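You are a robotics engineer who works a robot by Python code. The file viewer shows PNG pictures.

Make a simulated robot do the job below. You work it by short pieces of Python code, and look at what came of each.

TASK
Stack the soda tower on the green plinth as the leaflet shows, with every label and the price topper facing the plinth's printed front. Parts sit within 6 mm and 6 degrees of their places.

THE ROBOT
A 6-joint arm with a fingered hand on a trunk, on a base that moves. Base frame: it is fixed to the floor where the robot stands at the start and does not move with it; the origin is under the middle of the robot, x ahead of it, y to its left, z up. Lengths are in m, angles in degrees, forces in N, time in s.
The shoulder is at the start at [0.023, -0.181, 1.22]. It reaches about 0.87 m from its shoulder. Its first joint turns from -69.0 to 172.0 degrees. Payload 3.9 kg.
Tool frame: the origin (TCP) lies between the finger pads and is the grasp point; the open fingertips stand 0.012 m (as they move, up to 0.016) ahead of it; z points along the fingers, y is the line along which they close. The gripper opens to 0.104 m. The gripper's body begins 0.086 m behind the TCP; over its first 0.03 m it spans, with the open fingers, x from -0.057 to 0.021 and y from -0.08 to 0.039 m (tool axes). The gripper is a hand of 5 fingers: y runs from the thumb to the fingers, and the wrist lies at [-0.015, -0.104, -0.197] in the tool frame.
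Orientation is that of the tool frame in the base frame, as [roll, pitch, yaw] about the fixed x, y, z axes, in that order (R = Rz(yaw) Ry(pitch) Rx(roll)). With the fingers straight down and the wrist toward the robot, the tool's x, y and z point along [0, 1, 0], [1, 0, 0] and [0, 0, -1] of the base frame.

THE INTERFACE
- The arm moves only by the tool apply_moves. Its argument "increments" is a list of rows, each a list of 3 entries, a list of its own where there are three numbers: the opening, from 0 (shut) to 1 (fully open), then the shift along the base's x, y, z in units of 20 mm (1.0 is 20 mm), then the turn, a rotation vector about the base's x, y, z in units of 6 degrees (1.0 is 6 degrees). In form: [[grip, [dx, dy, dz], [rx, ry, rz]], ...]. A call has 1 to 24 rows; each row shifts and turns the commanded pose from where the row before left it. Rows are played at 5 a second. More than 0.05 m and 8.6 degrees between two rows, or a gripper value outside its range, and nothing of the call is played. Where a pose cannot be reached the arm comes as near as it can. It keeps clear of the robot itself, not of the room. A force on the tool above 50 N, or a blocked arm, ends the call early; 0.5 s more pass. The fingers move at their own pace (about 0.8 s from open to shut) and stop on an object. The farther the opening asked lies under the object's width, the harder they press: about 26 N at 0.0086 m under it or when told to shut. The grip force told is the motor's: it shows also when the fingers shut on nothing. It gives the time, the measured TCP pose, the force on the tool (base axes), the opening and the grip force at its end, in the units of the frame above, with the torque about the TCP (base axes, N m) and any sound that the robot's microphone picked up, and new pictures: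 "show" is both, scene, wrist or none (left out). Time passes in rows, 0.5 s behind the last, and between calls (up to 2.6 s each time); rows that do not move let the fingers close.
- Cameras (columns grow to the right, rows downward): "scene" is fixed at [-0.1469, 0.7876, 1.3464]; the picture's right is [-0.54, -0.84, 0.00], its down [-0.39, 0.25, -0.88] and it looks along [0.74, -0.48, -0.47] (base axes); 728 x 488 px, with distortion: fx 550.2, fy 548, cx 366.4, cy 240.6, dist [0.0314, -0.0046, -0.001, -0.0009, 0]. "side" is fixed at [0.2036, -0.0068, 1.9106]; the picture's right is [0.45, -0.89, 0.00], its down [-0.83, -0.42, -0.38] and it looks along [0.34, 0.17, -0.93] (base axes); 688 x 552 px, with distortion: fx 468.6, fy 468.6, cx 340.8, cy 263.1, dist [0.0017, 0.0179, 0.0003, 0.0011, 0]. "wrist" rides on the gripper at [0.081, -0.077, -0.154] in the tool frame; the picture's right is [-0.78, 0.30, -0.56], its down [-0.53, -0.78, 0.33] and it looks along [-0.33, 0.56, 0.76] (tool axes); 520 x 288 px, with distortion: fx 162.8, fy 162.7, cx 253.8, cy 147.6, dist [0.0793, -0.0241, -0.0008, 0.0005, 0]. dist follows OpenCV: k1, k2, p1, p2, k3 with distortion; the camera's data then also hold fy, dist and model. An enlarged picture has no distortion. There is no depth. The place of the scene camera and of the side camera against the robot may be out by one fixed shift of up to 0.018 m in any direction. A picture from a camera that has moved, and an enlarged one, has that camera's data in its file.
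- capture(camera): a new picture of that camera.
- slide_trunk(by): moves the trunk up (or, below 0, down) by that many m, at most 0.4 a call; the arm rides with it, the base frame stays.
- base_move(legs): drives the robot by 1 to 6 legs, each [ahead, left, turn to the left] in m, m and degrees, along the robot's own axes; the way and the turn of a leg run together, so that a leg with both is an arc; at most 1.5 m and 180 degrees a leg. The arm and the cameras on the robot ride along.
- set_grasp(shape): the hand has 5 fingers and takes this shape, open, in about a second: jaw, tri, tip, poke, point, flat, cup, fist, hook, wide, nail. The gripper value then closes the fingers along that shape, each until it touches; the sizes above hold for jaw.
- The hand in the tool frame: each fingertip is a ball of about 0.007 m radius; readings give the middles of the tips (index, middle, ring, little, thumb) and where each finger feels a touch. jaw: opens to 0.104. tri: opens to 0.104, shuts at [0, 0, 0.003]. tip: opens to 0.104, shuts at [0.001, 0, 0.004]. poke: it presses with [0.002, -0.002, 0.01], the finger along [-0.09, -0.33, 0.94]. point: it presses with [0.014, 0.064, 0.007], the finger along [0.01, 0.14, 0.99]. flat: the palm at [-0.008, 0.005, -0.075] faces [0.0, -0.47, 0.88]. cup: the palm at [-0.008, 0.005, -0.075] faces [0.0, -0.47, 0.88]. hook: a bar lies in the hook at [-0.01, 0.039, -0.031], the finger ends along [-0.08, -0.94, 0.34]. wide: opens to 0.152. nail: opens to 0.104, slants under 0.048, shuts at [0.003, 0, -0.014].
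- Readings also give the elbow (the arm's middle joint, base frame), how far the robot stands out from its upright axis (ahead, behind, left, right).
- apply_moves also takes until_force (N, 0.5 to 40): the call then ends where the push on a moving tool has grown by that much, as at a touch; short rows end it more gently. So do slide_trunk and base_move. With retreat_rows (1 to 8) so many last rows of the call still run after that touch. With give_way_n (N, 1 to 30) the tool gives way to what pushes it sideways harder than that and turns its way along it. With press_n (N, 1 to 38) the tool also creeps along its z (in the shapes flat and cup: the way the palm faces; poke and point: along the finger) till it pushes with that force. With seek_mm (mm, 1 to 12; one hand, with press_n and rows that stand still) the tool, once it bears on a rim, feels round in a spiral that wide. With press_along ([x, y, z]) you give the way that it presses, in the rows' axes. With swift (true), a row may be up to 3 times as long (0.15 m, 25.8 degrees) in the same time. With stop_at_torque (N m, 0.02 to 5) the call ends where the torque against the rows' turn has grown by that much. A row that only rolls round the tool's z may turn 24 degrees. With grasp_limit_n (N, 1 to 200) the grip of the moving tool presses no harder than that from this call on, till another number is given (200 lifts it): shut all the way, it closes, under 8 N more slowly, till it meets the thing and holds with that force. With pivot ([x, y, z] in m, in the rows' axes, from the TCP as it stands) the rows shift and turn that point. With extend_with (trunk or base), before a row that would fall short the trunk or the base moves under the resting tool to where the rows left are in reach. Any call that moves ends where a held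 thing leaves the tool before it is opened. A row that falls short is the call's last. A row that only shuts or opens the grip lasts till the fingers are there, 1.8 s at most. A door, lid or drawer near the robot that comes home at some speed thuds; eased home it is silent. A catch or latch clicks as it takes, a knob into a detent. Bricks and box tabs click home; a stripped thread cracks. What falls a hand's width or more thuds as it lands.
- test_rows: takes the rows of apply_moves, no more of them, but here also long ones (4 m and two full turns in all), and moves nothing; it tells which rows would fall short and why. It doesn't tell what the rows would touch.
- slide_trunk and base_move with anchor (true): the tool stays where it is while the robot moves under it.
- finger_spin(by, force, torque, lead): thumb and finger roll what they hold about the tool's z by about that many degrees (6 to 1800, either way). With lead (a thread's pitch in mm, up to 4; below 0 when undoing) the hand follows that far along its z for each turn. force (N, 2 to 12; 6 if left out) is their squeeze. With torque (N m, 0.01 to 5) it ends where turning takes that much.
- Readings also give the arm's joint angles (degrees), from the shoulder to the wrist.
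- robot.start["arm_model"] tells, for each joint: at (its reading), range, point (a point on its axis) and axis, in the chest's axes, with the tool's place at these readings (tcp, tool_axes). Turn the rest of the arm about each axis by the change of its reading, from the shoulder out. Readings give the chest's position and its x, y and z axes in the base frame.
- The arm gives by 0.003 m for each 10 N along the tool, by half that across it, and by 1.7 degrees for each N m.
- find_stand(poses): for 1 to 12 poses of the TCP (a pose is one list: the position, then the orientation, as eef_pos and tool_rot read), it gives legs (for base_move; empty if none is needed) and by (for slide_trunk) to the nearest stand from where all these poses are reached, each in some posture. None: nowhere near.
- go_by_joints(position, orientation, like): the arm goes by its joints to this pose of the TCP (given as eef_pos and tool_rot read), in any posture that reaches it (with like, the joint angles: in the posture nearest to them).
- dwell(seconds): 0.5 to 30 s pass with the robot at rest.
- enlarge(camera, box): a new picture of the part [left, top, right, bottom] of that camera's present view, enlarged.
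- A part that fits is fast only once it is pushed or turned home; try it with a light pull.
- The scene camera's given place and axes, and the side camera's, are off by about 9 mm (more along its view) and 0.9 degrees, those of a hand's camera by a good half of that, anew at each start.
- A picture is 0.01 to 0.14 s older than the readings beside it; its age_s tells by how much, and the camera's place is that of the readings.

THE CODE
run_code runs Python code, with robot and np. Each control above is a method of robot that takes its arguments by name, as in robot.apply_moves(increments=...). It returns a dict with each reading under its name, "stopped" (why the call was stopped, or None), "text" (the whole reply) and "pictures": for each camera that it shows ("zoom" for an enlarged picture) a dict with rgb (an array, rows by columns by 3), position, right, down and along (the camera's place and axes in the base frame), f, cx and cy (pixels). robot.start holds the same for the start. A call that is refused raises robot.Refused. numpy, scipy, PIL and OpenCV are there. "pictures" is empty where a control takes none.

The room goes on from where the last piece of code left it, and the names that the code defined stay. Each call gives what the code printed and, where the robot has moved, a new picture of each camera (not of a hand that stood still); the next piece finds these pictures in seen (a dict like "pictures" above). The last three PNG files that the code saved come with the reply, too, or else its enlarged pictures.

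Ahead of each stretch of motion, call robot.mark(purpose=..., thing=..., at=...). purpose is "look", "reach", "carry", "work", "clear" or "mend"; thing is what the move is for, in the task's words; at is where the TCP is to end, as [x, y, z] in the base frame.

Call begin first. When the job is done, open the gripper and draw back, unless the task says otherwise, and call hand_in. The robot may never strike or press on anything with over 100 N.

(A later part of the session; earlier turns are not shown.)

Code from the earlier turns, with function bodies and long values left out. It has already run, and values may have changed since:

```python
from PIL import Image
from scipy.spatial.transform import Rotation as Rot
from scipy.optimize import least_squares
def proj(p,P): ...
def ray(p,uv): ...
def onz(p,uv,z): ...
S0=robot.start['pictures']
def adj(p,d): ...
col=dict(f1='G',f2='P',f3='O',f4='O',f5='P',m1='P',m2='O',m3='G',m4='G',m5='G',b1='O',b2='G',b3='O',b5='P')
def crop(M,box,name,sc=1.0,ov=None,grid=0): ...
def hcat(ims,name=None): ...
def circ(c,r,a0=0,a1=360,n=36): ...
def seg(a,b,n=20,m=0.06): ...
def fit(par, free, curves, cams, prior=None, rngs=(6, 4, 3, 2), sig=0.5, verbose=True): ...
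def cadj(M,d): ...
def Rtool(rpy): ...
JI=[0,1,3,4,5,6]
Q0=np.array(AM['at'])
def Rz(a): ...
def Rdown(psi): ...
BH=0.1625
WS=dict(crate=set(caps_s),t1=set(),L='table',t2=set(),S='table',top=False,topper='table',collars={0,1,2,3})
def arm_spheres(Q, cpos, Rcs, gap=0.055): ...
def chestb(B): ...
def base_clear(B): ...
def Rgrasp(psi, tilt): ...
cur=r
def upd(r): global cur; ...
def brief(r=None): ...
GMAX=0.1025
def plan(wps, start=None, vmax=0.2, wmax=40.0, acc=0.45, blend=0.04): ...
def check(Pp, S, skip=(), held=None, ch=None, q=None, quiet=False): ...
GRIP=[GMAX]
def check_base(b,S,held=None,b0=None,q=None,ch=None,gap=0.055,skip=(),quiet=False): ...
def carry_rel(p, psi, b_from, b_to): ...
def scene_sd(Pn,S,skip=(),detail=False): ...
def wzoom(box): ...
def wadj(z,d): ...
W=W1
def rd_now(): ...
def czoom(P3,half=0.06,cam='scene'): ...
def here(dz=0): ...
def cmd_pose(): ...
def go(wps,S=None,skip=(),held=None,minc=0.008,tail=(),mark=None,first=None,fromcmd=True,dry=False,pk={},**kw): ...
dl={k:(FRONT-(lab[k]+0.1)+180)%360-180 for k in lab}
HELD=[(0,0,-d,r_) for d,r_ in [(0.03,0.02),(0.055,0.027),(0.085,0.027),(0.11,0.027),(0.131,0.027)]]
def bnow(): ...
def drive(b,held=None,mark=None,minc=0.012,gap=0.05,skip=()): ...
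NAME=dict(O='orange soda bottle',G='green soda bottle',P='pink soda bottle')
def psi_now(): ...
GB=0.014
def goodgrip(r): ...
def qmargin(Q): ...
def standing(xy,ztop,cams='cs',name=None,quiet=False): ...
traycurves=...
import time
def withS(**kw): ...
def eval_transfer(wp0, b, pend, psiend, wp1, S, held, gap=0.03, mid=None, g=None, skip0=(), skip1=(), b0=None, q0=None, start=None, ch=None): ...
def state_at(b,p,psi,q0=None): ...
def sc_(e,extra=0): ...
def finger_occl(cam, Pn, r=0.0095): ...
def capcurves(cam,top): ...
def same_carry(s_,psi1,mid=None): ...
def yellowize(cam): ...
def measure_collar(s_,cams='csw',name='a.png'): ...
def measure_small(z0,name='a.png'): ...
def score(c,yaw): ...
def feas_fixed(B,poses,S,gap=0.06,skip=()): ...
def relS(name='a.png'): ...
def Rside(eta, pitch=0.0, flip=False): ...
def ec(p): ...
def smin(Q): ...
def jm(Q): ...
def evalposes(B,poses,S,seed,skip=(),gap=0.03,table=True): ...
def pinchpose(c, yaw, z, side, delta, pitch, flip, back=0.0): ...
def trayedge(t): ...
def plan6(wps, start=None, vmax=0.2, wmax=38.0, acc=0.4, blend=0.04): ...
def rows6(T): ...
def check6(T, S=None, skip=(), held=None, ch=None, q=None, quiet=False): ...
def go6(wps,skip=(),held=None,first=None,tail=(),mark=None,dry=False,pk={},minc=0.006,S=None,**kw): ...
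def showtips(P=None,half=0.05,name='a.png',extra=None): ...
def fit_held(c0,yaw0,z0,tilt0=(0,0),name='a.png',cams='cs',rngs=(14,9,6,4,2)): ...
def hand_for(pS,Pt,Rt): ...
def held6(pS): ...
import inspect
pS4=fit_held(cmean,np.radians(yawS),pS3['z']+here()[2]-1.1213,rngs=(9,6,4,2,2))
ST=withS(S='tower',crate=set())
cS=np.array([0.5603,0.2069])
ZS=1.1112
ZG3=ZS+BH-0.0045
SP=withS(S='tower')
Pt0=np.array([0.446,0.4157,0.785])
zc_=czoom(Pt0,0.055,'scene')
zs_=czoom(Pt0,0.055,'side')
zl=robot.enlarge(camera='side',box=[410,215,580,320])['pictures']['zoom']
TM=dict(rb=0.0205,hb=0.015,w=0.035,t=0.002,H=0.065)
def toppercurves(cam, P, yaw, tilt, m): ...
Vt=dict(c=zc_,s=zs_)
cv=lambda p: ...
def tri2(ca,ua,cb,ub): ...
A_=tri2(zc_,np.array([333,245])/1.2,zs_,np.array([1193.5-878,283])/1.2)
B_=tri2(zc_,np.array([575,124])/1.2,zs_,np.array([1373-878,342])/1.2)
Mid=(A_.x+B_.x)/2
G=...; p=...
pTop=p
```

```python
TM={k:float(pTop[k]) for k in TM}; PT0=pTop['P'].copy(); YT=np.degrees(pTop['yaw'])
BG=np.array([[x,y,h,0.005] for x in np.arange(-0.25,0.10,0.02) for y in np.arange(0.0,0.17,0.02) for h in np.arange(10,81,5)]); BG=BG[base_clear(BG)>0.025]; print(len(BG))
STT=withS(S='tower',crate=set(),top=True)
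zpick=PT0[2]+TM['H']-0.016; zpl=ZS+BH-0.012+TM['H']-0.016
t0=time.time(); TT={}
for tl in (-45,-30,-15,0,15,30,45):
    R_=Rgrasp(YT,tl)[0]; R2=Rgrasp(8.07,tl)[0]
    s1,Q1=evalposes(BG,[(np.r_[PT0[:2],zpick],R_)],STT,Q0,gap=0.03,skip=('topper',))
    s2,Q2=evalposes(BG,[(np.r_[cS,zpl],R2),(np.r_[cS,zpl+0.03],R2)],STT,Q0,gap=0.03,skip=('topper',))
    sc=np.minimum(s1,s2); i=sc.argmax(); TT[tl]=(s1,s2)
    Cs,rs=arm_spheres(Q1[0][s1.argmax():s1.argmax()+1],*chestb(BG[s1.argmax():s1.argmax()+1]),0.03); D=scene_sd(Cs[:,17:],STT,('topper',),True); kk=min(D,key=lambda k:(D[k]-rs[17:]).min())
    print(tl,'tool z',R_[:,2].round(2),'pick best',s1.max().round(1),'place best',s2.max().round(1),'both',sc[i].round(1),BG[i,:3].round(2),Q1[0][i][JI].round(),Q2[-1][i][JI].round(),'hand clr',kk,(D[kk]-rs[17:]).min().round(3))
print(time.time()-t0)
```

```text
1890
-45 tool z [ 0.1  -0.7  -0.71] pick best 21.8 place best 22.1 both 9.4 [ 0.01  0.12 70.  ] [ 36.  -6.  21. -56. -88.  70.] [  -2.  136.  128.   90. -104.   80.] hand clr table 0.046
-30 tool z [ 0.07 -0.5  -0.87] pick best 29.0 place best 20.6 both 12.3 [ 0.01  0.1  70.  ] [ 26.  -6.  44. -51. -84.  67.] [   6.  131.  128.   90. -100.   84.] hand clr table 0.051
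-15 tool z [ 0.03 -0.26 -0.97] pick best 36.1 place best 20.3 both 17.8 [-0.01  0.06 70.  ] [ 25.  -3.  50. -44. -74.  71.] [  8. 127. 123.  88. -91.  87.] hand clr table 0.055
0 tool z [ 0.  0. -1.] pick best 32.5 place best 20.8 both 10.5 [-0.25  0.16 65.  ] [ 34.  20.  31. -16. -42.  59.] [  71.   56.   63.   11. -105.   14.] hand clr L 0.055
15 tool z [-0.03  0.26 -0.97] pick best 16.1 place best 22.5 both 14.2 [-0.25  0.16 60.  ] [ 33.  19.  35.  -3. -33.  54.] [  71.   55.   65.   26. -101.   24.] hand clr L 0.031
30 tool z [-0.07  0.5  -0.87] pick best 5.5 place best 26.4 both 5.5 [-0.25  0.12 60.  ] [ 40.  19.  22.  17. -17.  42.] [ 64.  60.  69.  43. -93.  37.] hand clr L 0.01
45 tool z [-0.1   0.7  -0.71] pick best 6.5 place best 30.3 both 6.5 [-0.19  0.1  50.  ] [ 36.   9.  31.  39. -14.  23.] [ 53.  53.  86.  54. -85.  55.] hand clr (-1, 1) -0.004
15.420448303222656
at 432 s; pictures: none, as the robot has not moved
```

```python
BG=np.array([[x,y,h,0.005] for x in np.arange(-0.24,0.05,0.02) for y in np.arange(0.04,0.21,0.02) for h in np.arange(20,81,5)]); BG=BG[base_clear(BG)>0.025]; print(len(BG))
SB={}
for psi in (0,10,20,30):
    R_=Rdown(psi); SB[psi]=evalposes(BG,[(np.r_[cS,ZG3],R_),(np.r_[cS,ZG3+0.035],R_)],ST,Q0,gap=0.046)
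for tl in (-20,-10,0,10,20):
    R_=Rgrasp(YT,tl)[0]; R2=Rgrasp(8.07,tl)[0]
    s1,Q1=evalposes(BG,[(np.r_[PT0[:2],zpick],R_)],STT,Q0,gap=0.03,skip=('topper',))
    s2,Q2=evalposes(BG,[(np.r_[cS,zpl],R2),(np.r_[cS,zpl+0.025],R2)],STT,Q0,gap=0.03,skip=('topper',)); TT[tl]=(s1,Q1,s2,Q2)
    sb=np.max([SB[k][0] for k in SB],0); kb=np.argmax([SB[k][0] for k in SB],0)
    sc=np.minimum(np.minimum(s1,s2),sb); print('tilt',tl)
    for i in np.argsort(-sc)[:4]: print('  ',sc[i].round(1),BG[i,:3].round(2),'sb',sb[i].round(1),list(SB)[kb[i]],SB[list(SB)[kb[i]]][1][-1][i][JI].round(),s1[i].round(1),Q1[0][i][JI].round(),s2[i].round(1),Q2[-1][i][JI].round())
    sc=np.minimum(s2,sb); i=sc.argmax(); print('   place only',sc[i].round(1),BG[i,:3].round(2),Q2[-1][i][JI].round())
```

```text
962
tilt -20
   -50.0 [-0.24  0.04 20.  ] sb -50.0 0 [ 96. -11.   2. -19. -60.  37.] -50.0 [ 59. -23.   2. -87. -28.  89.] -50.0 [ 98. -15.   2. -32. -62.  25.]
   -50.0 [-0.24  0.04 25.  ] sb -50.0 0 [ 84.  -7.  28. -20. -72.  32.] -50.0 [ 59. -20.   2. -83. -29.  88.] -50.0 [ 98. -10.   2. -32. -65.  24.]
   -50.0 [-0.24  0.04 30.  ] sb -50.0 0 [ 86.  -2.  26. -19. -75.  31.] -50.0 [ 60. -16.   2. -79. -30.  87.] -50.0 [ 87.  -6.  25. -32. -75.  17.]
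   -50.0 [-0.24  0.04 35.  ] sb -50.0 0 [ 97.   3.   3. -20. -67.  34.] -50.0 [ 60. -12.   2. -76. -31.  86.] -50.0 [ 99.  -1.   2. -32. -70.  23.]
   place only 18.3 [-0.2   0.12 40.  ] [ 88.   8.  35. -29. -92.   8.]
tilt -10
   8.6 [-0.24  0.16 65.  ] sb 9.3 0 [  56.   61.   73.   18. -106.   30.] 9.0 [ 41.  17.  19. -29. -45.  63.] 8.6 [  70.   52.   65.    1. -106.    9.]
   7.9 [ 0.02  0.04 70.  ] sb 7.9 0 [ 13. 113. 132.  81. -97. 108.] 9.5 [ 24.  -6.  52. -46. -73.  74.] 14.2 [  8. 132. 127.  92. -84.  94.]
   5.9 [-0.    0.04 70.  ] sb 5.9 0 [ 13. 110. 129.  78. -99. 104.] 14.4 [ 25.  -4.  50. -44. -72.  73.] 17.4 [  7. 128. 124.  89. -86.  92.]
   4.9 [-0.22  0.14 65.  ] sb 5.8 0 [  54.   59.   79.   18. -109.   33.] 10.7 [ 40.  14.  21. -31. -48.  64.] 4.9 [  68.   50.   70.    1. -110.   11.]
   place only 19.7 [-0.18  0.1  35.  ] [ 88.   3.  38. -22. -93.  13.]
tilt 0
   10.5 [-0.24  0.16 60.  ] sb 14.2 30 [  64.   56.   68.   31. -101.    2.] 12.6 [ 39.  15.  24. -23. -40.  60.] 10.5 [  73.   48.   63.    7. -104.   13.]
   9.1 [-0.24  0.14 65.  ] sb 11.3 10 [  58.   60.   73.   23. -103.   23.] 14.2 [ 37.  18.  27. -20. -42.  62.] 9.1 [  69.   54.   67.   11. -106.   17.]
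   8.5 [-0.24  0.16 65.  ] sb 9.3 0 [  56.   61.   73.   18. -106.   30.] 21.0 [ 31.  19.  36. -16. -45.  59.] 8.5 [  66.   58.   69.   16. -106.   18.]
   7.7 [ 0.02  0.04 70.  ] sb 7.9 0 [ 13. 113. 132.  81. -97. 108.] 7.7 [ 17.  -5.  63. -42. -67.  75.] 9.2 [ 18. 114. 131.  84. -94.  97.]
   place only 21.1 [-0.16  0.08 30.  ] [ 87.  -2.  42. -14. -94.  18.]
tilt 10
   12.0 [-0.24  0.14 60.  ] sb 14.3 30 [  67.   53.   66.   27. -101.    1.] 14.3 [ 38.  15.  27. -14. -34.  59.] 12.0 [  71.   51.   66.   18. -103.   22.]
   11.6 [-0.24  0.16 55.  ] sb 15.1 30 [  72.   46.   62.   22. -100.   -3.] 11.6 [ 41.  12.  23. -16. -32.  56.] 13.3 [  75.   44.   62.   14. -102.   18.]
   11.5 [-0.24  0.16 60.  ] sb 14.2 30 [  64.   56.   68.   31. -101.    2.] 21.1 [ 32.  17.  36. -10. -38.  57.] 11.5 [  69.   54.   68.   22. -104.   23.]
   11.4 [-0.24  0.12 65.  ] sb 12.9 20 [  60.   58.   71.   26. -102.   14.] 16.2 [ 35.  19.  30. -12. -35.  62.] 11.4 [  66.   58.   69.   24. -104.   26.]
   place only 21.9 [-0.18  0.1  30.  ] [ 86.   4.  45.  -3. -92.  20.]
tilt 20
   11.6 [-0.22  0.12 60.  ] sb 11.7 30 [  63.   52.   72.   28. -103.    5.] 11.6 [ 31.  15.  38.  -5. -32.  59.] 13.7 [  61.   58.   77.   36. -101.   37.]
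   11.5 [-0.22  0.12 55.  ] sb 12.8 30 [  70.   42.   66.   20. -102.    1.] 11.5 [ 39.  10.  25. -10. -26.  58.] 13.2 [  68.   46.   72.   26. -102.   31.]
   11.5 [-0.24  0.12 60.  ] sb 14.9 30 [  69.   49.   63.   23. -100.    0.] 11.5 [ 38.  16.  25.  -4. -25.  57.] 15.6 [ 67.  54.  69.  30. -99.  31.]
   11.5 [-0.22  0.1  60.  ] sb 12.1 30 [  66.   48.   70.   24. -103.    4.] 11.5 [ 37.  14.  28.  -9. -28.  61.] 13.2 [  64.   53.   75.   31. -102.   36.]
   place only 21.6 [-0.18  0.1  30.  ] [ 82.   7.  53.   7. -93.  25.]
at 432 s; pictures: none, as the robot has not moved
```

```python
rng=np.random.default_rng(1); tg=np.r_[W['kf1'],W['capz']-0.0045]; print(dl['f1'],HELD)
def evalD(x):
    b=np.r_[x[0:3]]; psi0=x[3]; Y=np.r_[x[4:7]]; so=x[7:9]; z=x[9]; dps=x[10]; psi1=psi0+dl['f1']
    if base_clear(np.array([b,Y])).min()<0.03: return None
    ch,q,ok=state_at(b,tg,psi0)
    if not ok or q[5]>0: return None
    wp0=[dict(p=tg+[0,0,0.08],psi=psi0,b=0.04)]; wp1=[dict(p=np.r_[cS,ZG3+0.035],psi=psi1,b=0.012),dict(p=np.r_[cS,ZG3+0.017],psi=psi1)]
    e=eval_transfer(wp0,Y,np.r_[cS+so,z],psi1+dps,wp1,ST,HELD,gap=0.03,g=GB,b0=b,q0=q,start=dict(p=tg,psi=psi0,g=GB),ch=ch)
    if not e: return None
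    e['q0']=float(qmargin(q[None])[0])
    e['s']=min(e['drive']*400,e['a']*400,e['c']*400,e['held']*700,e['qm']*1.3,e['q0'],e['qe']*1.1,10+e['el']*600,e['base']*800,22)-0.12*sum(e['rows'])-6*np.linalg.norm(b[:2]-Y[:2])-0.02*abs(b[2]-Y[2]); return e
x0=np.array([0.04,0.11,92,50,-0.17,0.09,38,-0.07,0.08,1.295,0]); sg=np.array([0.03,0.015,6,10,0.02,0.02,6,0.04,0.04,0.012,10])
t0=time.time(); best=None
for it in range(700):
    x=(x0 if best is None else best[0])+sg*rng.normal(size=11)*(1 if it<250 else 0.5 if it<500 else 0.25)*(it>0); x[9]=np.clip(x[9],1.285,1.32); x[4]=max(x[4],-0.2)
    e=evalD(x)
    if e and (best is None or e['s']>best[1]['s']): best=(x,e)
    if time.time()-t0>150: break
print(it,time.time()-t0,best[0].round(3),best[1]); xD=best[0]
```

```text
-37.63544833885169 [(0, 0, -0.03, 0.02), (0, 0, -0.055, 0.027), (0, 0, -0.085, 0.027), (0, 0, -0.11, 0.027), (0, 0, -0.131, 0.027)]
699 37.586121797561646 [ 0.052  0.117 85.501 60.476 -0.187  0.09  37.188 -0.07   0.105  1.292 14.195] {'drive': 0.101, 'a': 0.083, 'c': 0.176, 'held': 0.035, 'heldA': 0.125, 'base': 0.044, 'qm': 17.26256757203562, 'qe': 20.791658590582912, 'el': 0.10842428467976767, 'rows': (14, 7), 'pre': array([0.336, 0.771, 1.292]), 'pp': np.float64(85.3), 'qend': array([ 77.,  11.,  54.,  -0., -94.,   4.]), 'q0': 26.368769591982748, 's': np.float64(17.069319460095173)}
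at 432 s; pictures: none, as the robot has not moved
```

```python
bP=xD[:3].copy(); psi0=float(xD[3]); Rn=Rtool(cur['tool_rot']); fw=Rz(8)@[1,0,0.]
def wA(x):
    pend=np.r_[tg[:2]+x[0:2],x[2]]; pre,pp=carry_rel(pend,psi0+x[3],bnow(),bP)
    p1=cmd_pose()-fw*x[4]; Rm=(Rot.from_rotvec(Rot.from_matrix(Rdown(pp)@Rn.T).as_rotvec()*0.5+np.radians(x[8:11]))).as_matrix()@Rn
    return [dict(p=p1,R=Rn,g=0.019,b=0.025,v=0.1),dict(p=(p1+pre)/2+x[5:8],R=Rm,g=0.035,b=0.08),dict(p=pre,R=Rdown(pp),g=0.046)],pend,pre,pp
def evalA(x):
    wp,pend,pre,pp=wA(x); T=plan6(wp,dict(p=cmd_pose(),R=Rn,g=0.019)); n=len(T[0])-1
    i0=int(np.argmax((cmd_pose()-T[0])@fw>0.06)); 
    ok,Qs,out=check6(tuple(t[i0::2] if (n-i0)%2==0 else np.concatenate([t[i0::2],t[-1:]]) for t in T),SP,quiet=True)
    if not ok: return None
    ob,ch=check_base(bP,SP,q=Qs[-1],gap=0.046,quiet=True)
    Pb=plan([dict(p=tg+[0,0,0.04],psi=psi0,b=0.015),dict(p=tg,psi=psi0,v=0.08)],dict(p=pend,psi=psi0+x[3],g=0.046),acc=0.35)
    ok,Qb,oc=check(Pb[::2] if len(Pb)%2 else np.vstack([Pb[::2],Pb[-1:]]),SP,skip=('f1',),quiet=True,q=Qs[-1],ch=ch)
    if not ok: return None
    e=dict(A=out,B=ob,C=oc['arm'],rows=(n,len(Pb)-1),pre=pre.round(3),pp=round(pp,1),q=Qs[-1][JI].round(),qmC=float(qmargin(Qb).min()))
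    e['s']=min(out['arm'][0]*500,out['tips'][0]*550,out['jm']*1.1,out['smin']*400,10+out['trunk']*400,10+out['el']*600,ob['arm'][0]*400,ob['tips'][0]*400,oc['arm'][0]*400,e['qmC'],20)-0.15*sum(e['rows']); return e
x0=np.array([-0.25,-0.08,1.05,20,0.09,0,0,0,0,0,0.]); sg=np.array([0.05,0.05,0.05,15,0.012,0.03,0.03,0.03,8,8,8])
t0=time.time(); best=None
for it in range(800):
    x=(x0 if best is None else best[0])+sg*rng.normal(size=11)*(1 if it<300 else 0.5 if it<600 else 0.25)*(it>0); x[4]=np.clip(x[4],0.085,0.13); x[2]=max(x[2],0.97)
    e=evalA(x)
    if e and (best is None or e['s']>best[1]['s']): best=(x,e)
    if time.time()-t0>150: break
print(it,time.time()-t0,best[0].round(3),best[1]); xA=best[0]
```

```text
223 150.2134554386139 [ -0.144  -0.031   0.97   34.217   0.085   0.096  -0.061   0.037  -6.926 -18.154  22.83 ] {'A': {'arm': (0.062, 'S', 0, 37), 'tips': (0.039, 'S', 0, 1), 'trunk': 0.084, 'jm': 22, 'smin': 0.09, 'el': 0.054, 'dq': 13}, 'B': {'arm': (0.097, 'S', 8, 14), 'tips': (0.114, 'L', 5, 2), 'base': 0.044}, 'C': (0.08, 'S', 6, 5), 'rows': (24, 9), 'pre': array([0.288, 0.259, 0.97 ]), 'pp': np.float64(81.5), 'q': array([ 28.,  11.,  87.,  17., -78.,  -9.]), 'qmC': 28.987017661747146, 's': 15.05}
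at 432 s; pictures: scene, wrist, side
```

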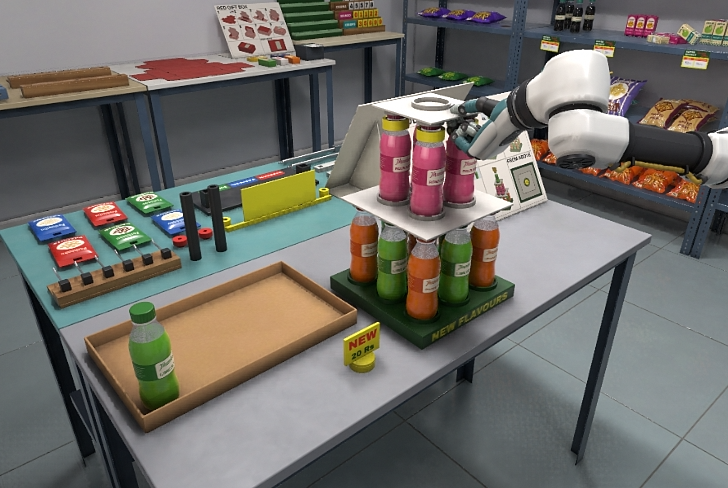

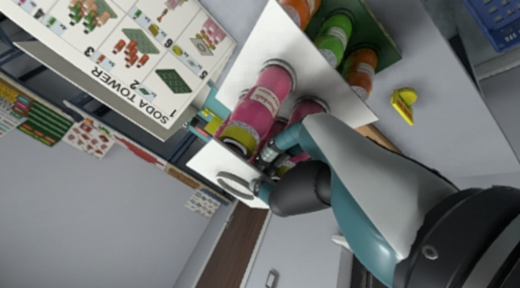

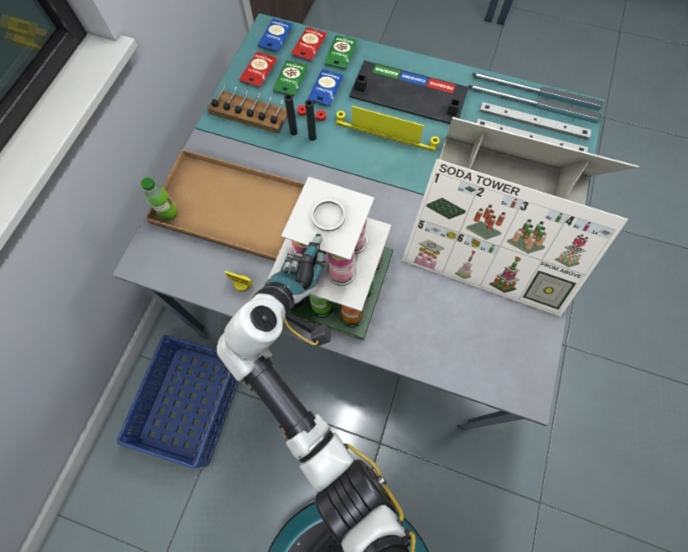

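```python
for mid in ([0,0,0,0,0,0],[0,0,0.02,-5,-10,12],[0.02,-0.01,0.02,-7,-18,22],[0.04,-0.02,0.02,-7,-18,22]):
    for dps in (25,34):
        x=xA.copy(); x[5:11]=mid; x[3]=dps; x[2]=0.99; x[4]=0.09; e=evalA(x); print(mid,dps,e and (round(e['s'],1),e['A'],e['rows'],e['B']['arm'],e['C']))
```

```text
[0, 0, 0, 0, 0, 0] 25 (14.7, {'arm': (0.062, 'S', 0, 37), 'tips': (0.038, 'S', 0, 1), 'trunk': 0.082, 'jm': 18, 'smin': 0.09, 'el': 0.045, 'dq': 13}, (25, 9), (0.11, 'L', 3, 43), (0.081, 'S', 6, 5))
[0, 0, 0, 0, 0, 0] 34 (13.8, {'arm': (0.062, 'S', 0, 37), 'tips': (0.039, 'S', 0, 1), 'trunk': 0.082, 'jm': 17, 'smin': 0.09, 'el': 0.045, 'dq': 13}, (24, 9), (0.104, 'S', 8, 14), (0.08, 'S', 5, 5))
[0, 0, 0.02, -5, -10, 12] 25 (14.9, {'arm': (0.062, 'S', 0, 37), 'tips': (0.038, 'S', 0, 1), 'trunk': 0.079, 'jm': 20, 'smin': 0.09, 'el': 0.043, 'dq': 13}, (25, 9), (0.11, 'L', 3, 43), (0.081, 'S', 6, 5))
[0, 0, 0.02, -5, -10, 12] 34 (15.1, {'arm': (0.063, 'S', 0, 37), 'tips': (0.039, 'S', 0, 1), 'trunk': 0.08, 'jm': 19, 'smin': 0.09, 'el': 0.044, 'dq': 13}, (24, 9), (0.104, 'S', 8, 14), (0.08, 'S', 5, 5))
[0.02, -0.01, 0.02, -7, -18, 22] 25 (14.9, {'arm': (0.062, 'S', 0, 37), 'tips': (0.039, 'S', 0, 1), 'trunk': 0.076, 'jm': 20, 'smin': 0.09, 'el': 0.039, 'dq': 14}, (25, 9), (0.11, 'L', 3, 43), (0.081, 'S', 6, 5))
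[0.02, -0.01, 0.02, -7, -18, 22] 34 (14.9, {'arm': (0.06, 'S', 0, 37), 'tips': (0.037, 'S', 0, 1), 'trunk': 0.076, 'jm': 21, 'smin': 0.09, 'el': 0.038, 'dq': 13}, (25, 9), (0.104, 'S', 8, 14), (0.08, 'S', 5, 5))
[0.04, -0.02, 0.02, -7, -18, 22] 25 (14.9, {'arm': (0.062, 'S', 0, 37), 'tips': (0.039, 'S', 0, 1), 'trunk': 0.077, 'jm': 23, 'smin': 0.09, 'el': 0.039, 'dq': 14}, (25, 9), (0.11, 'L', 3, 43), (0.081, 'S', 6, 5))
[0.04, -0.02, 0.02, -7, -18, 22] 34 (14.7, {'arm': (0.06, 'S', 0, 37), 'tips': (0.036, 'S', 0, 1), 'trunk': 0.077, 'jm': 22, 'smin': 0.09, 'el': 0.039, 'dq': 13}, (25, 9), (0.104, 'S', 8, 14), (0.08, 'S', 5, 5))
at 432 s; pictures: scene, wrist, side
```

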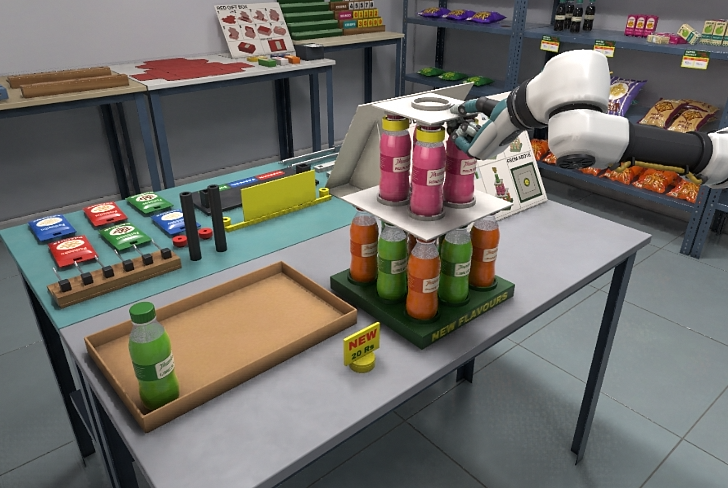

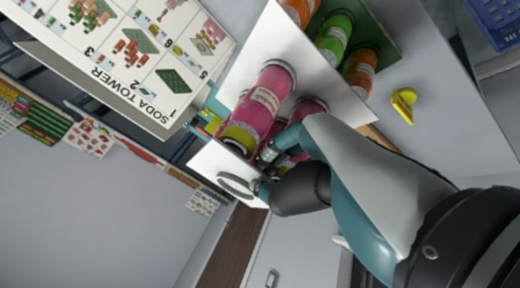

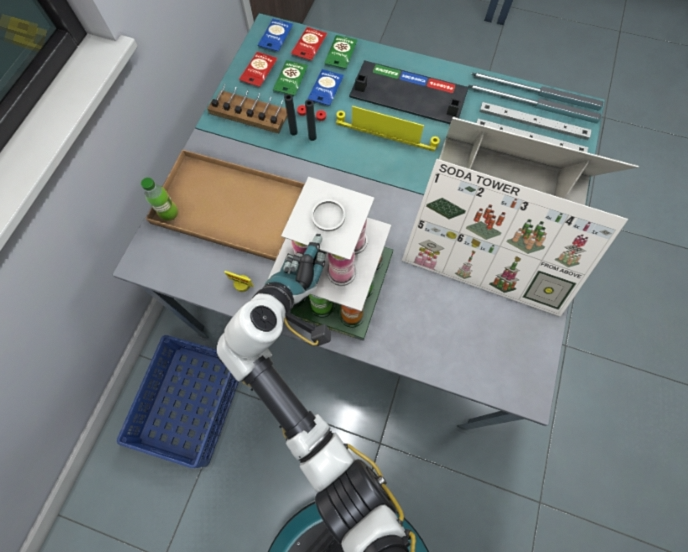

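```python
xA[5:11]=[0,0,0.02,-5,-10,12]; xA[3]=25; xA[2]=0.99; xA[4]=0.09
wp,pendP,pre,pp=wA(xA)
robot.mark(purpose='clear',thing='small tray',at=wp[0]['p'].tolist())
r=upd(robot.apply_moves(increments=[[0.019/GMAX,[0,0,0],[0,0,0]]])); GRIP[0]=0.019; brief(); print(cur['touch'],cur['fingertips'])
free_=all(t in ('-',None) for t in cur['touch']) if not isinstance(cur['touch'],str) else None
print(free_,type(cur['touch']))
pS5=fit_held(pS4['c'],pS4['yaw'],1.111,rngs=(6,4,2,2))
```

```text
t 433.6 tcp [0.508, 0.2013, 1.1094] rot [-83.3, -4.8, -83.8] psi -29.3 F [-0.3, 0.0, -0.2] gap 0.0192 gf 0.0 q [38.5, 10.4, 0.0, 62.7, -45.6, -74.0, -119.5] base [-0.1629, -0.2041, 72.3] ch [-0.1641, -0.232, 1.3459]  
    ['mean force: [-0.06, -0.45, 0.43]', "joints allow a turn about the tool's z of: [80.0, -60.0]"]
Traceback (most recent call last):
  File "code208", line 4, in <module>
    r=upd(robot.apply_moves(increments=[[0.019/GMAX,[0,0,0],[0,0,0]]])); GRIP[0]=0.019; brief(); print(cur['touch'],cur['fingertips'])
                                                                                                       ~~~^^^^^^^^^
KeyError: 'touch'
at 434 s; pictures: scene, wrist, side
```

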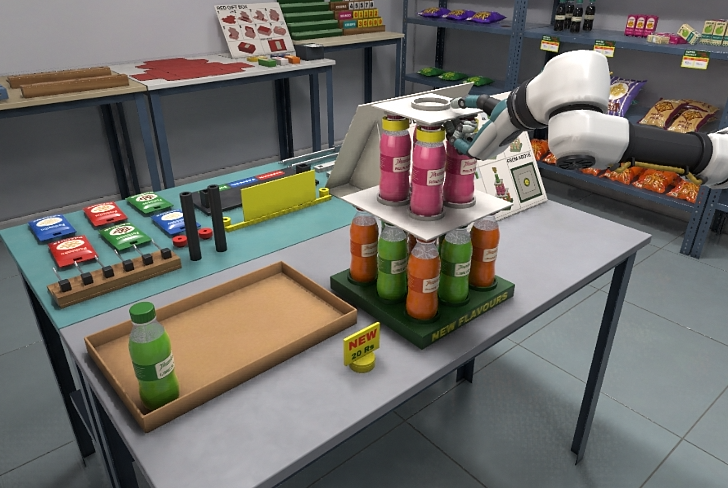

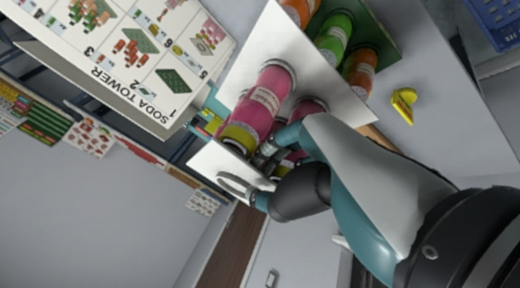

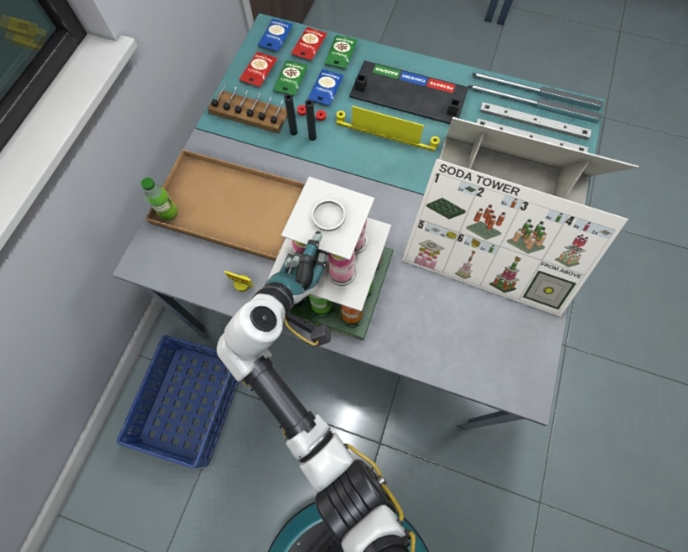

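```python
WS['S']='tower'; Rn=Rtool(cur['tool_rot']); wp,pendP,pre,pp=wA(xA)
r=go6(wp,skip=['S'],mark=('reach',NAME[col['f1']]),minc=0.004)
pS5=fit_held(pS4['c'],pS4['yaw'],1.111,rngs=(6,4,2,2))
```

```text
rows 25 IK True qend [28, 9, 89, 9, -81, 0] {'arm': (0.005, ('t2', -1, -1), 0, 37), 'tips': (0.008, ('t2', -1, 1), 0, 1), 'trunk': 0.077, 'jm': 20, 'smin': 0.078, 'el': 0.04, 'dq': 7}
t 439.4 tcp [0.2871, 0.2589, 0.9913] rot [-179.9, 0.3, 162.0] psi 72.0 F [0.7, -0.4, 0.4] gap 0.0451 gf 0.0 q [28.5, 7.8, 0.0, 89.8, 7.4, -81.3, -0.3] base [-0.1629, -0.2041, 72.3] ch [-0.1639, -0.2329, 1.3466]  
    ["joints allow a turn about the tool's z of: [120.0, -90.0]"]
   err [-0.0006 -0.0004  0.0013] [-0.2 -0.3 -0.3]
tray [0.5608 0.2069 1.1114] yaw 6.25 tilt [-0.05 -0.16] in tool [-277.    34.9 -118.7]
at 439 s; pictures: scene, wrist, side, a.png
```

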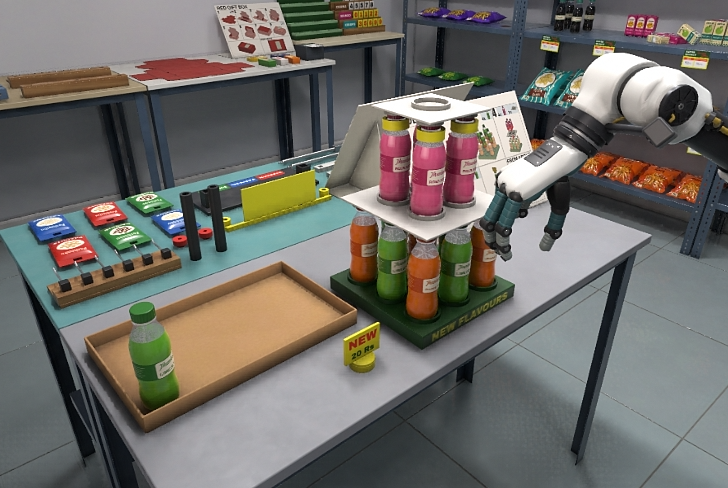

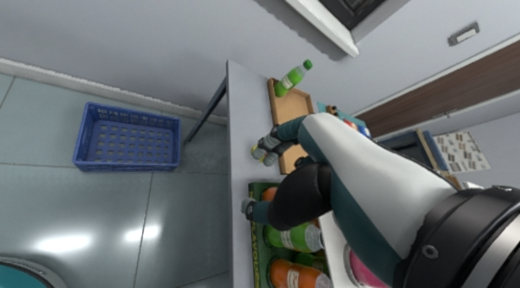

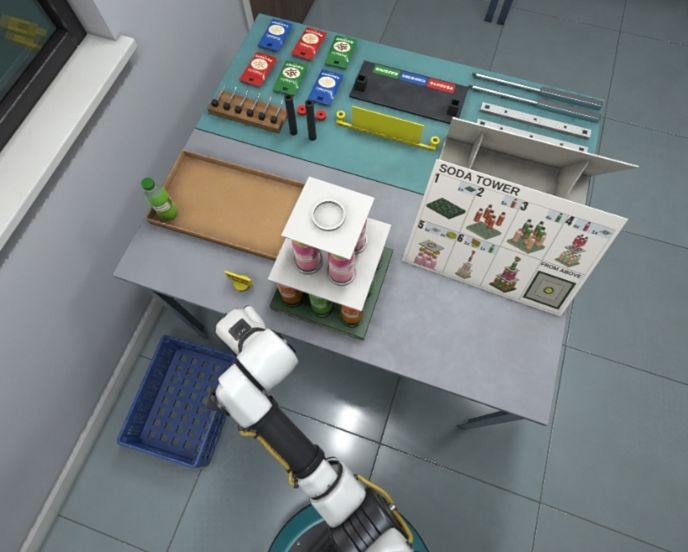

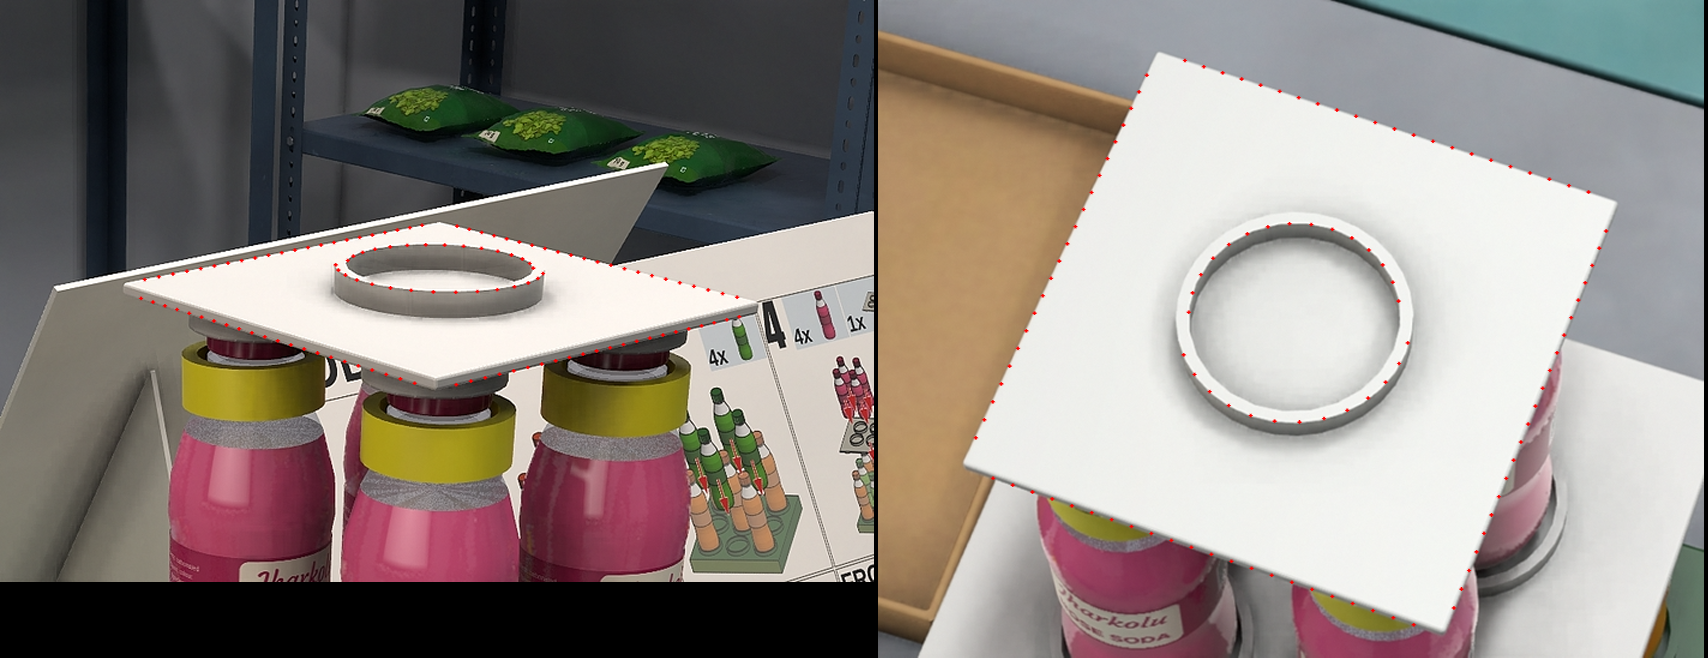

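```python
TRAY2=dict(c=pS5['c'].copy(),yaw=pS5['yaw'],z=pS5['z']); cS=TRAY2['c'].copy()
r=drive(bP,mark=('reach',NAME[col['f1']],pendP),minc=0.03,gap=0.046)
```

```text
base leg [ 0.357 -0.15  13.201] tcp end [0.383 0.669 0.994] {'arm': (0.115, 'L', 3, 43), 'tips': (0.12, 'L', 3, 1), 'base': 0.044}
t 442.5 tcp [0.389, 0.6647, 0.9915] rot [179.9, 0.4, 175.1] psi 85.1 F [0.4, -0.6, 0.0] gap 0.0451 gf 0.1 q [28.3, 7.7, 0.0, 90.2, 7.4, -81.5, -0.4] base [0.062, 0.1171, 85.0] ch [0.0608, 0.0853, 1.3459]  
at 442 s; pictures: scene, wrist, side
```

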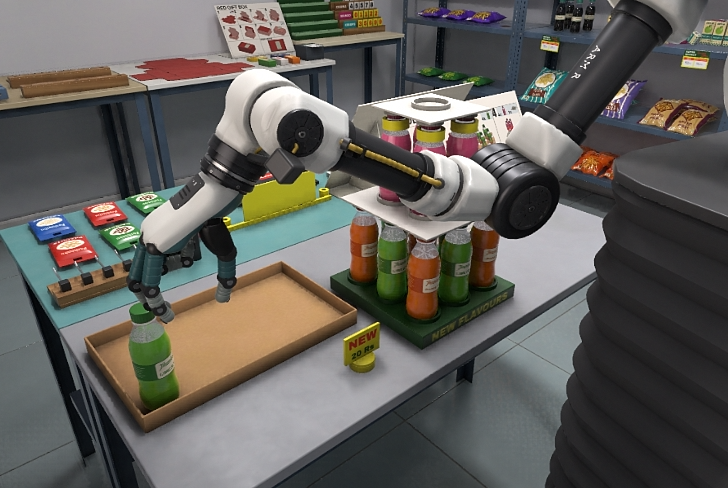

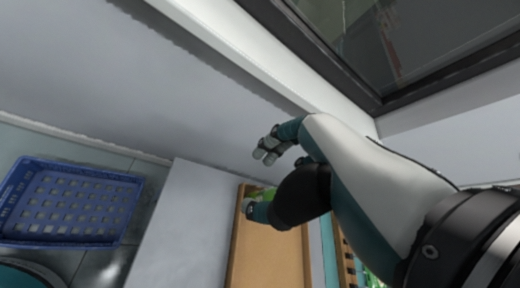

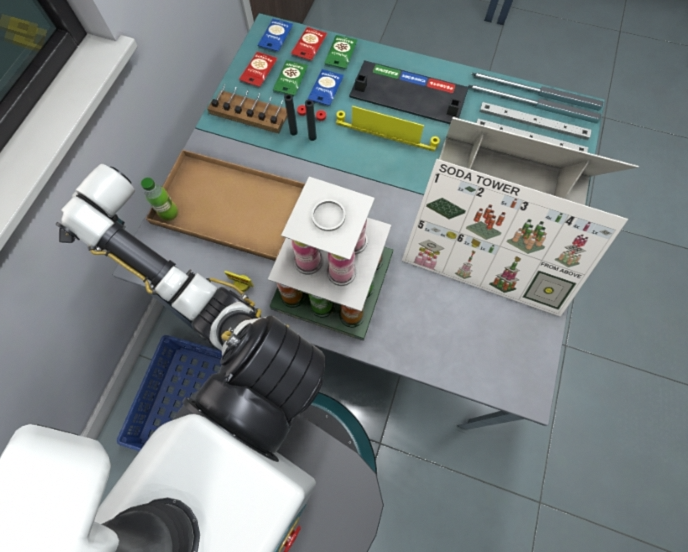

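```python
cs_=adj(S0['side'],W['dS']); cw=wadj(dict(seen['wrist'],reading=rd_now()) if False else wzoom([140,0,400,160]),W['dW'])
crop(cw,[0,0,999,999],'b.png',2)
zq=robot.enlarge(camera='side',box=[0,0,172,138])['pictures']['zoom']; crop(zq,[0,0,999,999],'a.png',1.5)
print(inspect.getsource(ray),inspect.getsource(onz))
for zz in (0.85,0.9,0.95,1.0,1.05):
    a_=onz(cs_,np.array([135.,41]),zz); b_=onz(cs_,np.array([0.,262]),zz); a_=np.ravel(a_); b_=np.ravel(b_); print(zz,a_.round(3),b_.round(3),'off wall',(0.885-(a_[1]-0.115*a_[0])).round(3),(0.885-(b_[1]-0.115*b_[0])).round(3))
standing(W['kf1'],W['capz'],'s')
```

```text
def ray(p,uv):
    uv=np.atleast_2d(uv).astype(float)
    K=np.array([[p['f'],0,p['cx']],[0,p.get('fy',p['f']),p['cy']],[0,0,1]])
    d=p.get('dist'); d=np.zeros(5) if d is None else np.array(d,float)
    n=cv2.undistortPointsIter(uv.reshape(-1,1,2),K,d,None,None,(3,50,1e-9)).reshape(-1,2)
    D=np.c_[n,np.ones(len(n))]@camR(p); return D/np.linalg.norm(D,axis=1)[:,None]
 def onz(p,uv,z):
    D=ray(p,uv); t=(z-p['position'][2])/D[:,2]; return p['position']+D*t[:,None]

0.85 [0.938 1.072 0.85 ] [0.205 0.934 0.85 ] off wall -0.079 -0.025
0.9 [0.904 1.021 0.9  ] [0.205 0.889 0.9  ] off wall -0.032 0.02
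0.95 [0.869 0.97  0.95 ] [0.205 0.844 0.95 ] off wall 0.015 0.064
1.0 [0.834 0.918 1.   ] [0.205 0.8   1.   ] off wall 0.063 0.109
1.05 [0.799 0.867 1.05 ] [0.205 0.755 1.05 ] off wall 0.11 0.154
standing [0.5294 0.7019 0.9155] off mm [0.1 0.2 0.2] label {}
at 442 s; pictures: b.png, a.png
```

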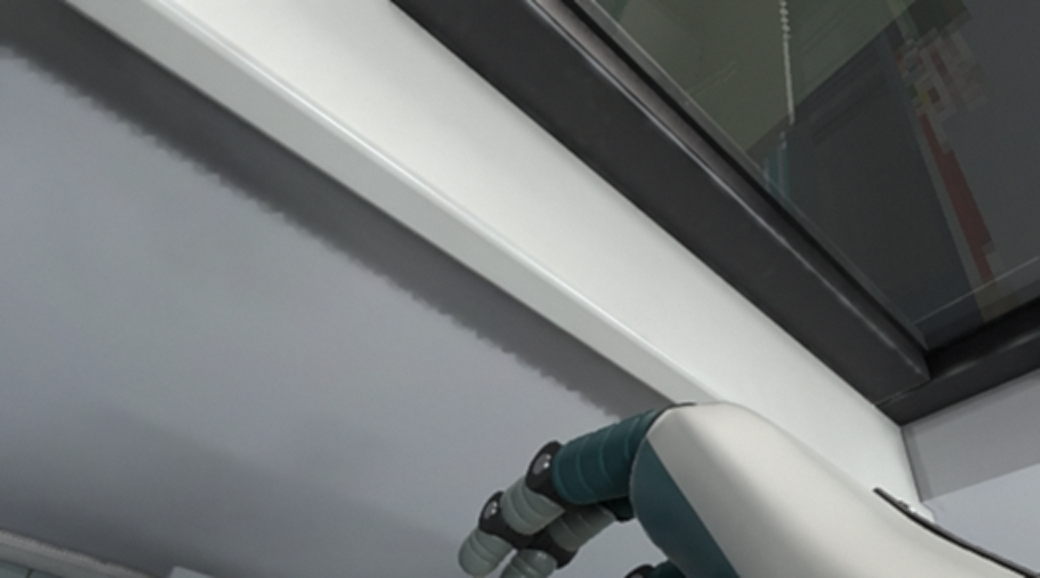

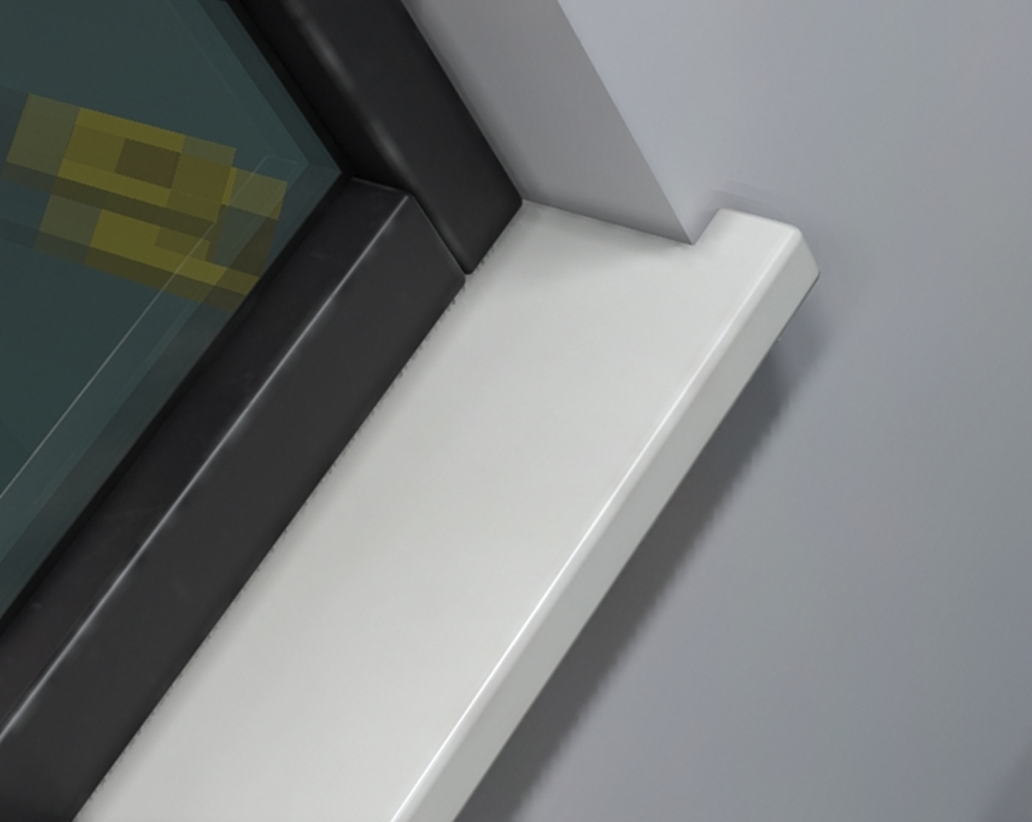

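```python
zq_=cadj(dict(zq),W['dS'])
X=least_squares(lambda X:np.r_[proj(zq_,X)[0]-np.array([521,201])/1.5,proj(cw,X)[0]-np.array([902,427])/2],[0.8,1.1,0.9],x_scale=0.01); print(X.x,X.fun)
zz=X.x[2]
for u in ([693,243],[797,228],[390,821]): print(onz(zq_,np.array(u)/1.5,zz).round(3))
for u in ([140,0],[680,370]): print(onz(cw,np.array(u)/2,zz).round(3))
```

```text
[0.8251 1.0922 0.9586] [ 0.1471  0.012   0.019  -0.4775]
[[0.84  1.006 0.959]]
[[0.868 0.969 0.959]]
[[0.527 0.923 0.959]]
[[0.195 0.861 0.959]]
[[0.509 0.91  0.959]]
at 442 s; pictures: none, as the robot has not moved
```

```python
wp1=[dict(p=tg+[0,0,0.04],psi=psi0,b=0.015),dict(p=tg,psi=psi0,v=0.08)]
r=go(wp1,skip=['f1'],tail=[GB],mark=('reach',NAME[col['f1']]))
print(goodgrip(r),cur.get('touch'))
```

```text
rows 8 IK True qmargin 28 dq/row 9 qend [40, 15, 50, 1, -55, 18] {'arm': (0.08, 'S', 10, 5), 'tips': (0.119, 'crate', 16, 1)}
t 445.8 tcp [0.529, 0.7011, 0.9096] rot [-179.9, 0.2, 150.5] psi 60.5 F [0.6, -0.2, 0.4] gap 0.0214 gf 15.7 q [38.8, 15.2, 0.0, 52.3, 0.5, -56.6, 18.4] base [0.0621, 0.117, 85.0] ch [0.062, 0.0854, 1.346]  
    ['touch: [[0.0064, 0.013, 0.0047], [-0.0073, 0.0128, 0.0038], -, -, [-0.0019, -0.0146, 0.0026]]', "joints allow a turn about the tool's z of: [50.0, -40.0]"]
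   target [ 0.5293  0.7018  0.9108 60.4759] err [-0.0003 -0.0007 -0.0012]
True [[0.0064, 0.013, 0.0047], [-0.0073, 0.0128, 0.0038], None, None, [-0.0019, -0.0146, 0.0026]]
at 446 s; pictures: scene, wrist, side
```

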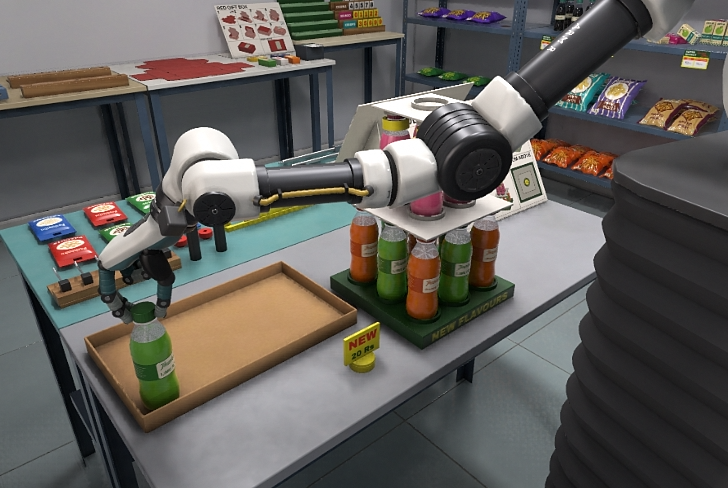

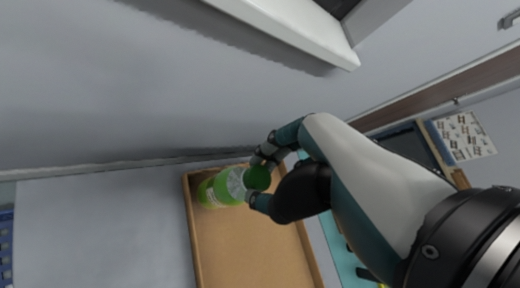

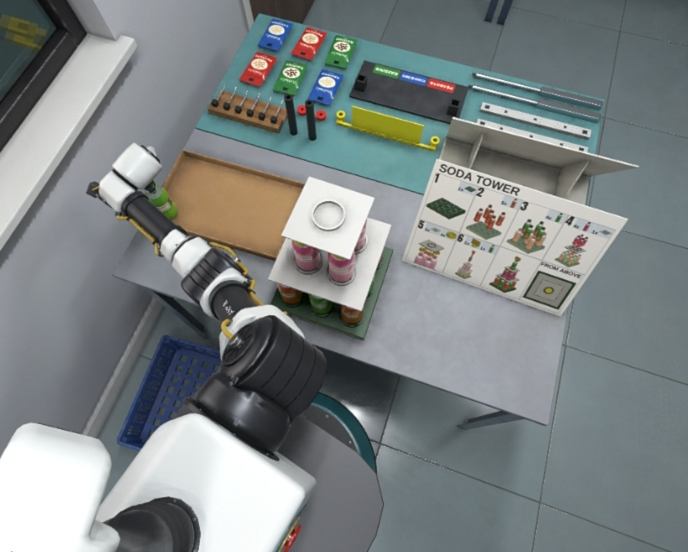

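```python
WS['crate']=set(); Y=xD[4:7].copy(); psi1=psi_now()+dl['f1']; ZG3=TRAY2['z']+BH-0.0045-0.0005; print(psi1,ZG3)
for so,z,dps in (((-0.07,0.105),1.292,14),((-0.07,0.105),1.30,14),((-0.06,0.105),1.30,10),((-0.05,0.09),1.30,8),((-0.06,0.09),1.30,0)):
    wp0=[dict(p=here()+[0,0,0.1],psi=psi_now(),b=0.045)]; wp1=[dict(p=np.r_[cS,ZG3+0.033],psi=psi1,b=0.012),dict(p=np.r_[cS,ZG3+0.017],psi=psi1)]
    print(so,z,dps,eval_transfer(wp0,Y,np.r_[cS+so,z],psi1+dps,wp1,WS,HELD,gap=0.03))
```

```text
22.86420259565236 1.2688509565638548
(-0.07, 0.105) 1.292 14 {'drive': 0.105, 'a': 0.079, 'c': 0.175, 'held': 0.035, 'heldA': 0.129, 'base': 0.046, 'qm': 16.809562245716037, 'qe': 20.618591512328706, 'el': 0.10703114267909625, 'rows': (14, 7), 'pre': array([0.353, 0.768, 1.292]), 'pp': np.float64(84.7), 'qend': array([ 77.,  12.,  54.,   0., -94.,   4.])}
(-0.07, 0.105) 1.3 14 {'drive': 0.105, 'a': 0.079, 'c': 0.175, 'held': 0.04, 'heldA': 0.129, 'base': 0.046, 'qm': 16.583979749688567, 'qe': 20.6186134622848, 'el': 0.1081968791860301, 'rows': (14, 7), 'pre': array([0.353, 0.768, 1.3  ]), 'pp': np.float64(84.7), 'qend': array([ 77.,  12.,  54.,   0., -94.,   4.])}
(-0.06, 0.105) 1.3 10 {'drive': 0.099, 'a': 0.079, 'c': 0.175, 'held': 0.04, 'heldA': 0.122, 'base': 0.046, 'qm': 18.656868880098955, 'qe': 20.618884331110436, 'el': 0.11020987156237555, 'rows': (14, 7), 'pre': array([0.359, 0.776, 1.3  ]), 'pp': np.float64(80.7), 'qend': array([ 77.,  12.,  54.,   0., -94.,   4.])}
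(-0.05, 0.09) 1.3 8 {'drive': 0.103, 'a': 0.079, 'c': 0.175, 'held': 0.03, 'heldA': 0.127, 'base': 0.046, 'qm': 18.909711529878848, 'qe': 20.596956052499294, 'el': 0.10949282526111381, 'rows': (14, 6), 'pre': array([0.377, 0.773, 1.3  ]), 'pp': np.float64(78.7), 'qend': array([ 77.,  12.,  54.,   0., -94.,   4.])}
(-0.06, 0.09) 1.3 0 {'drive': 0.111, 'a': 0.079, 'c': 0.175, 'held': 0.031, 'heldA': 0.134, 'base': 0.046, 'qm': 17.099327063218738, 'qe': 20.595912008888945, 'el': 0.10874780337944762, 'rows': (14, 6), 'pre': array([0.37 , 0.766, 1.3  ]), 'pp': np.float64(70.7), 'qend': array([ 77.,  12.,  54.,   0., -94.,   4.])}
at 446 s; pictures: none, as the robot has not moved
```

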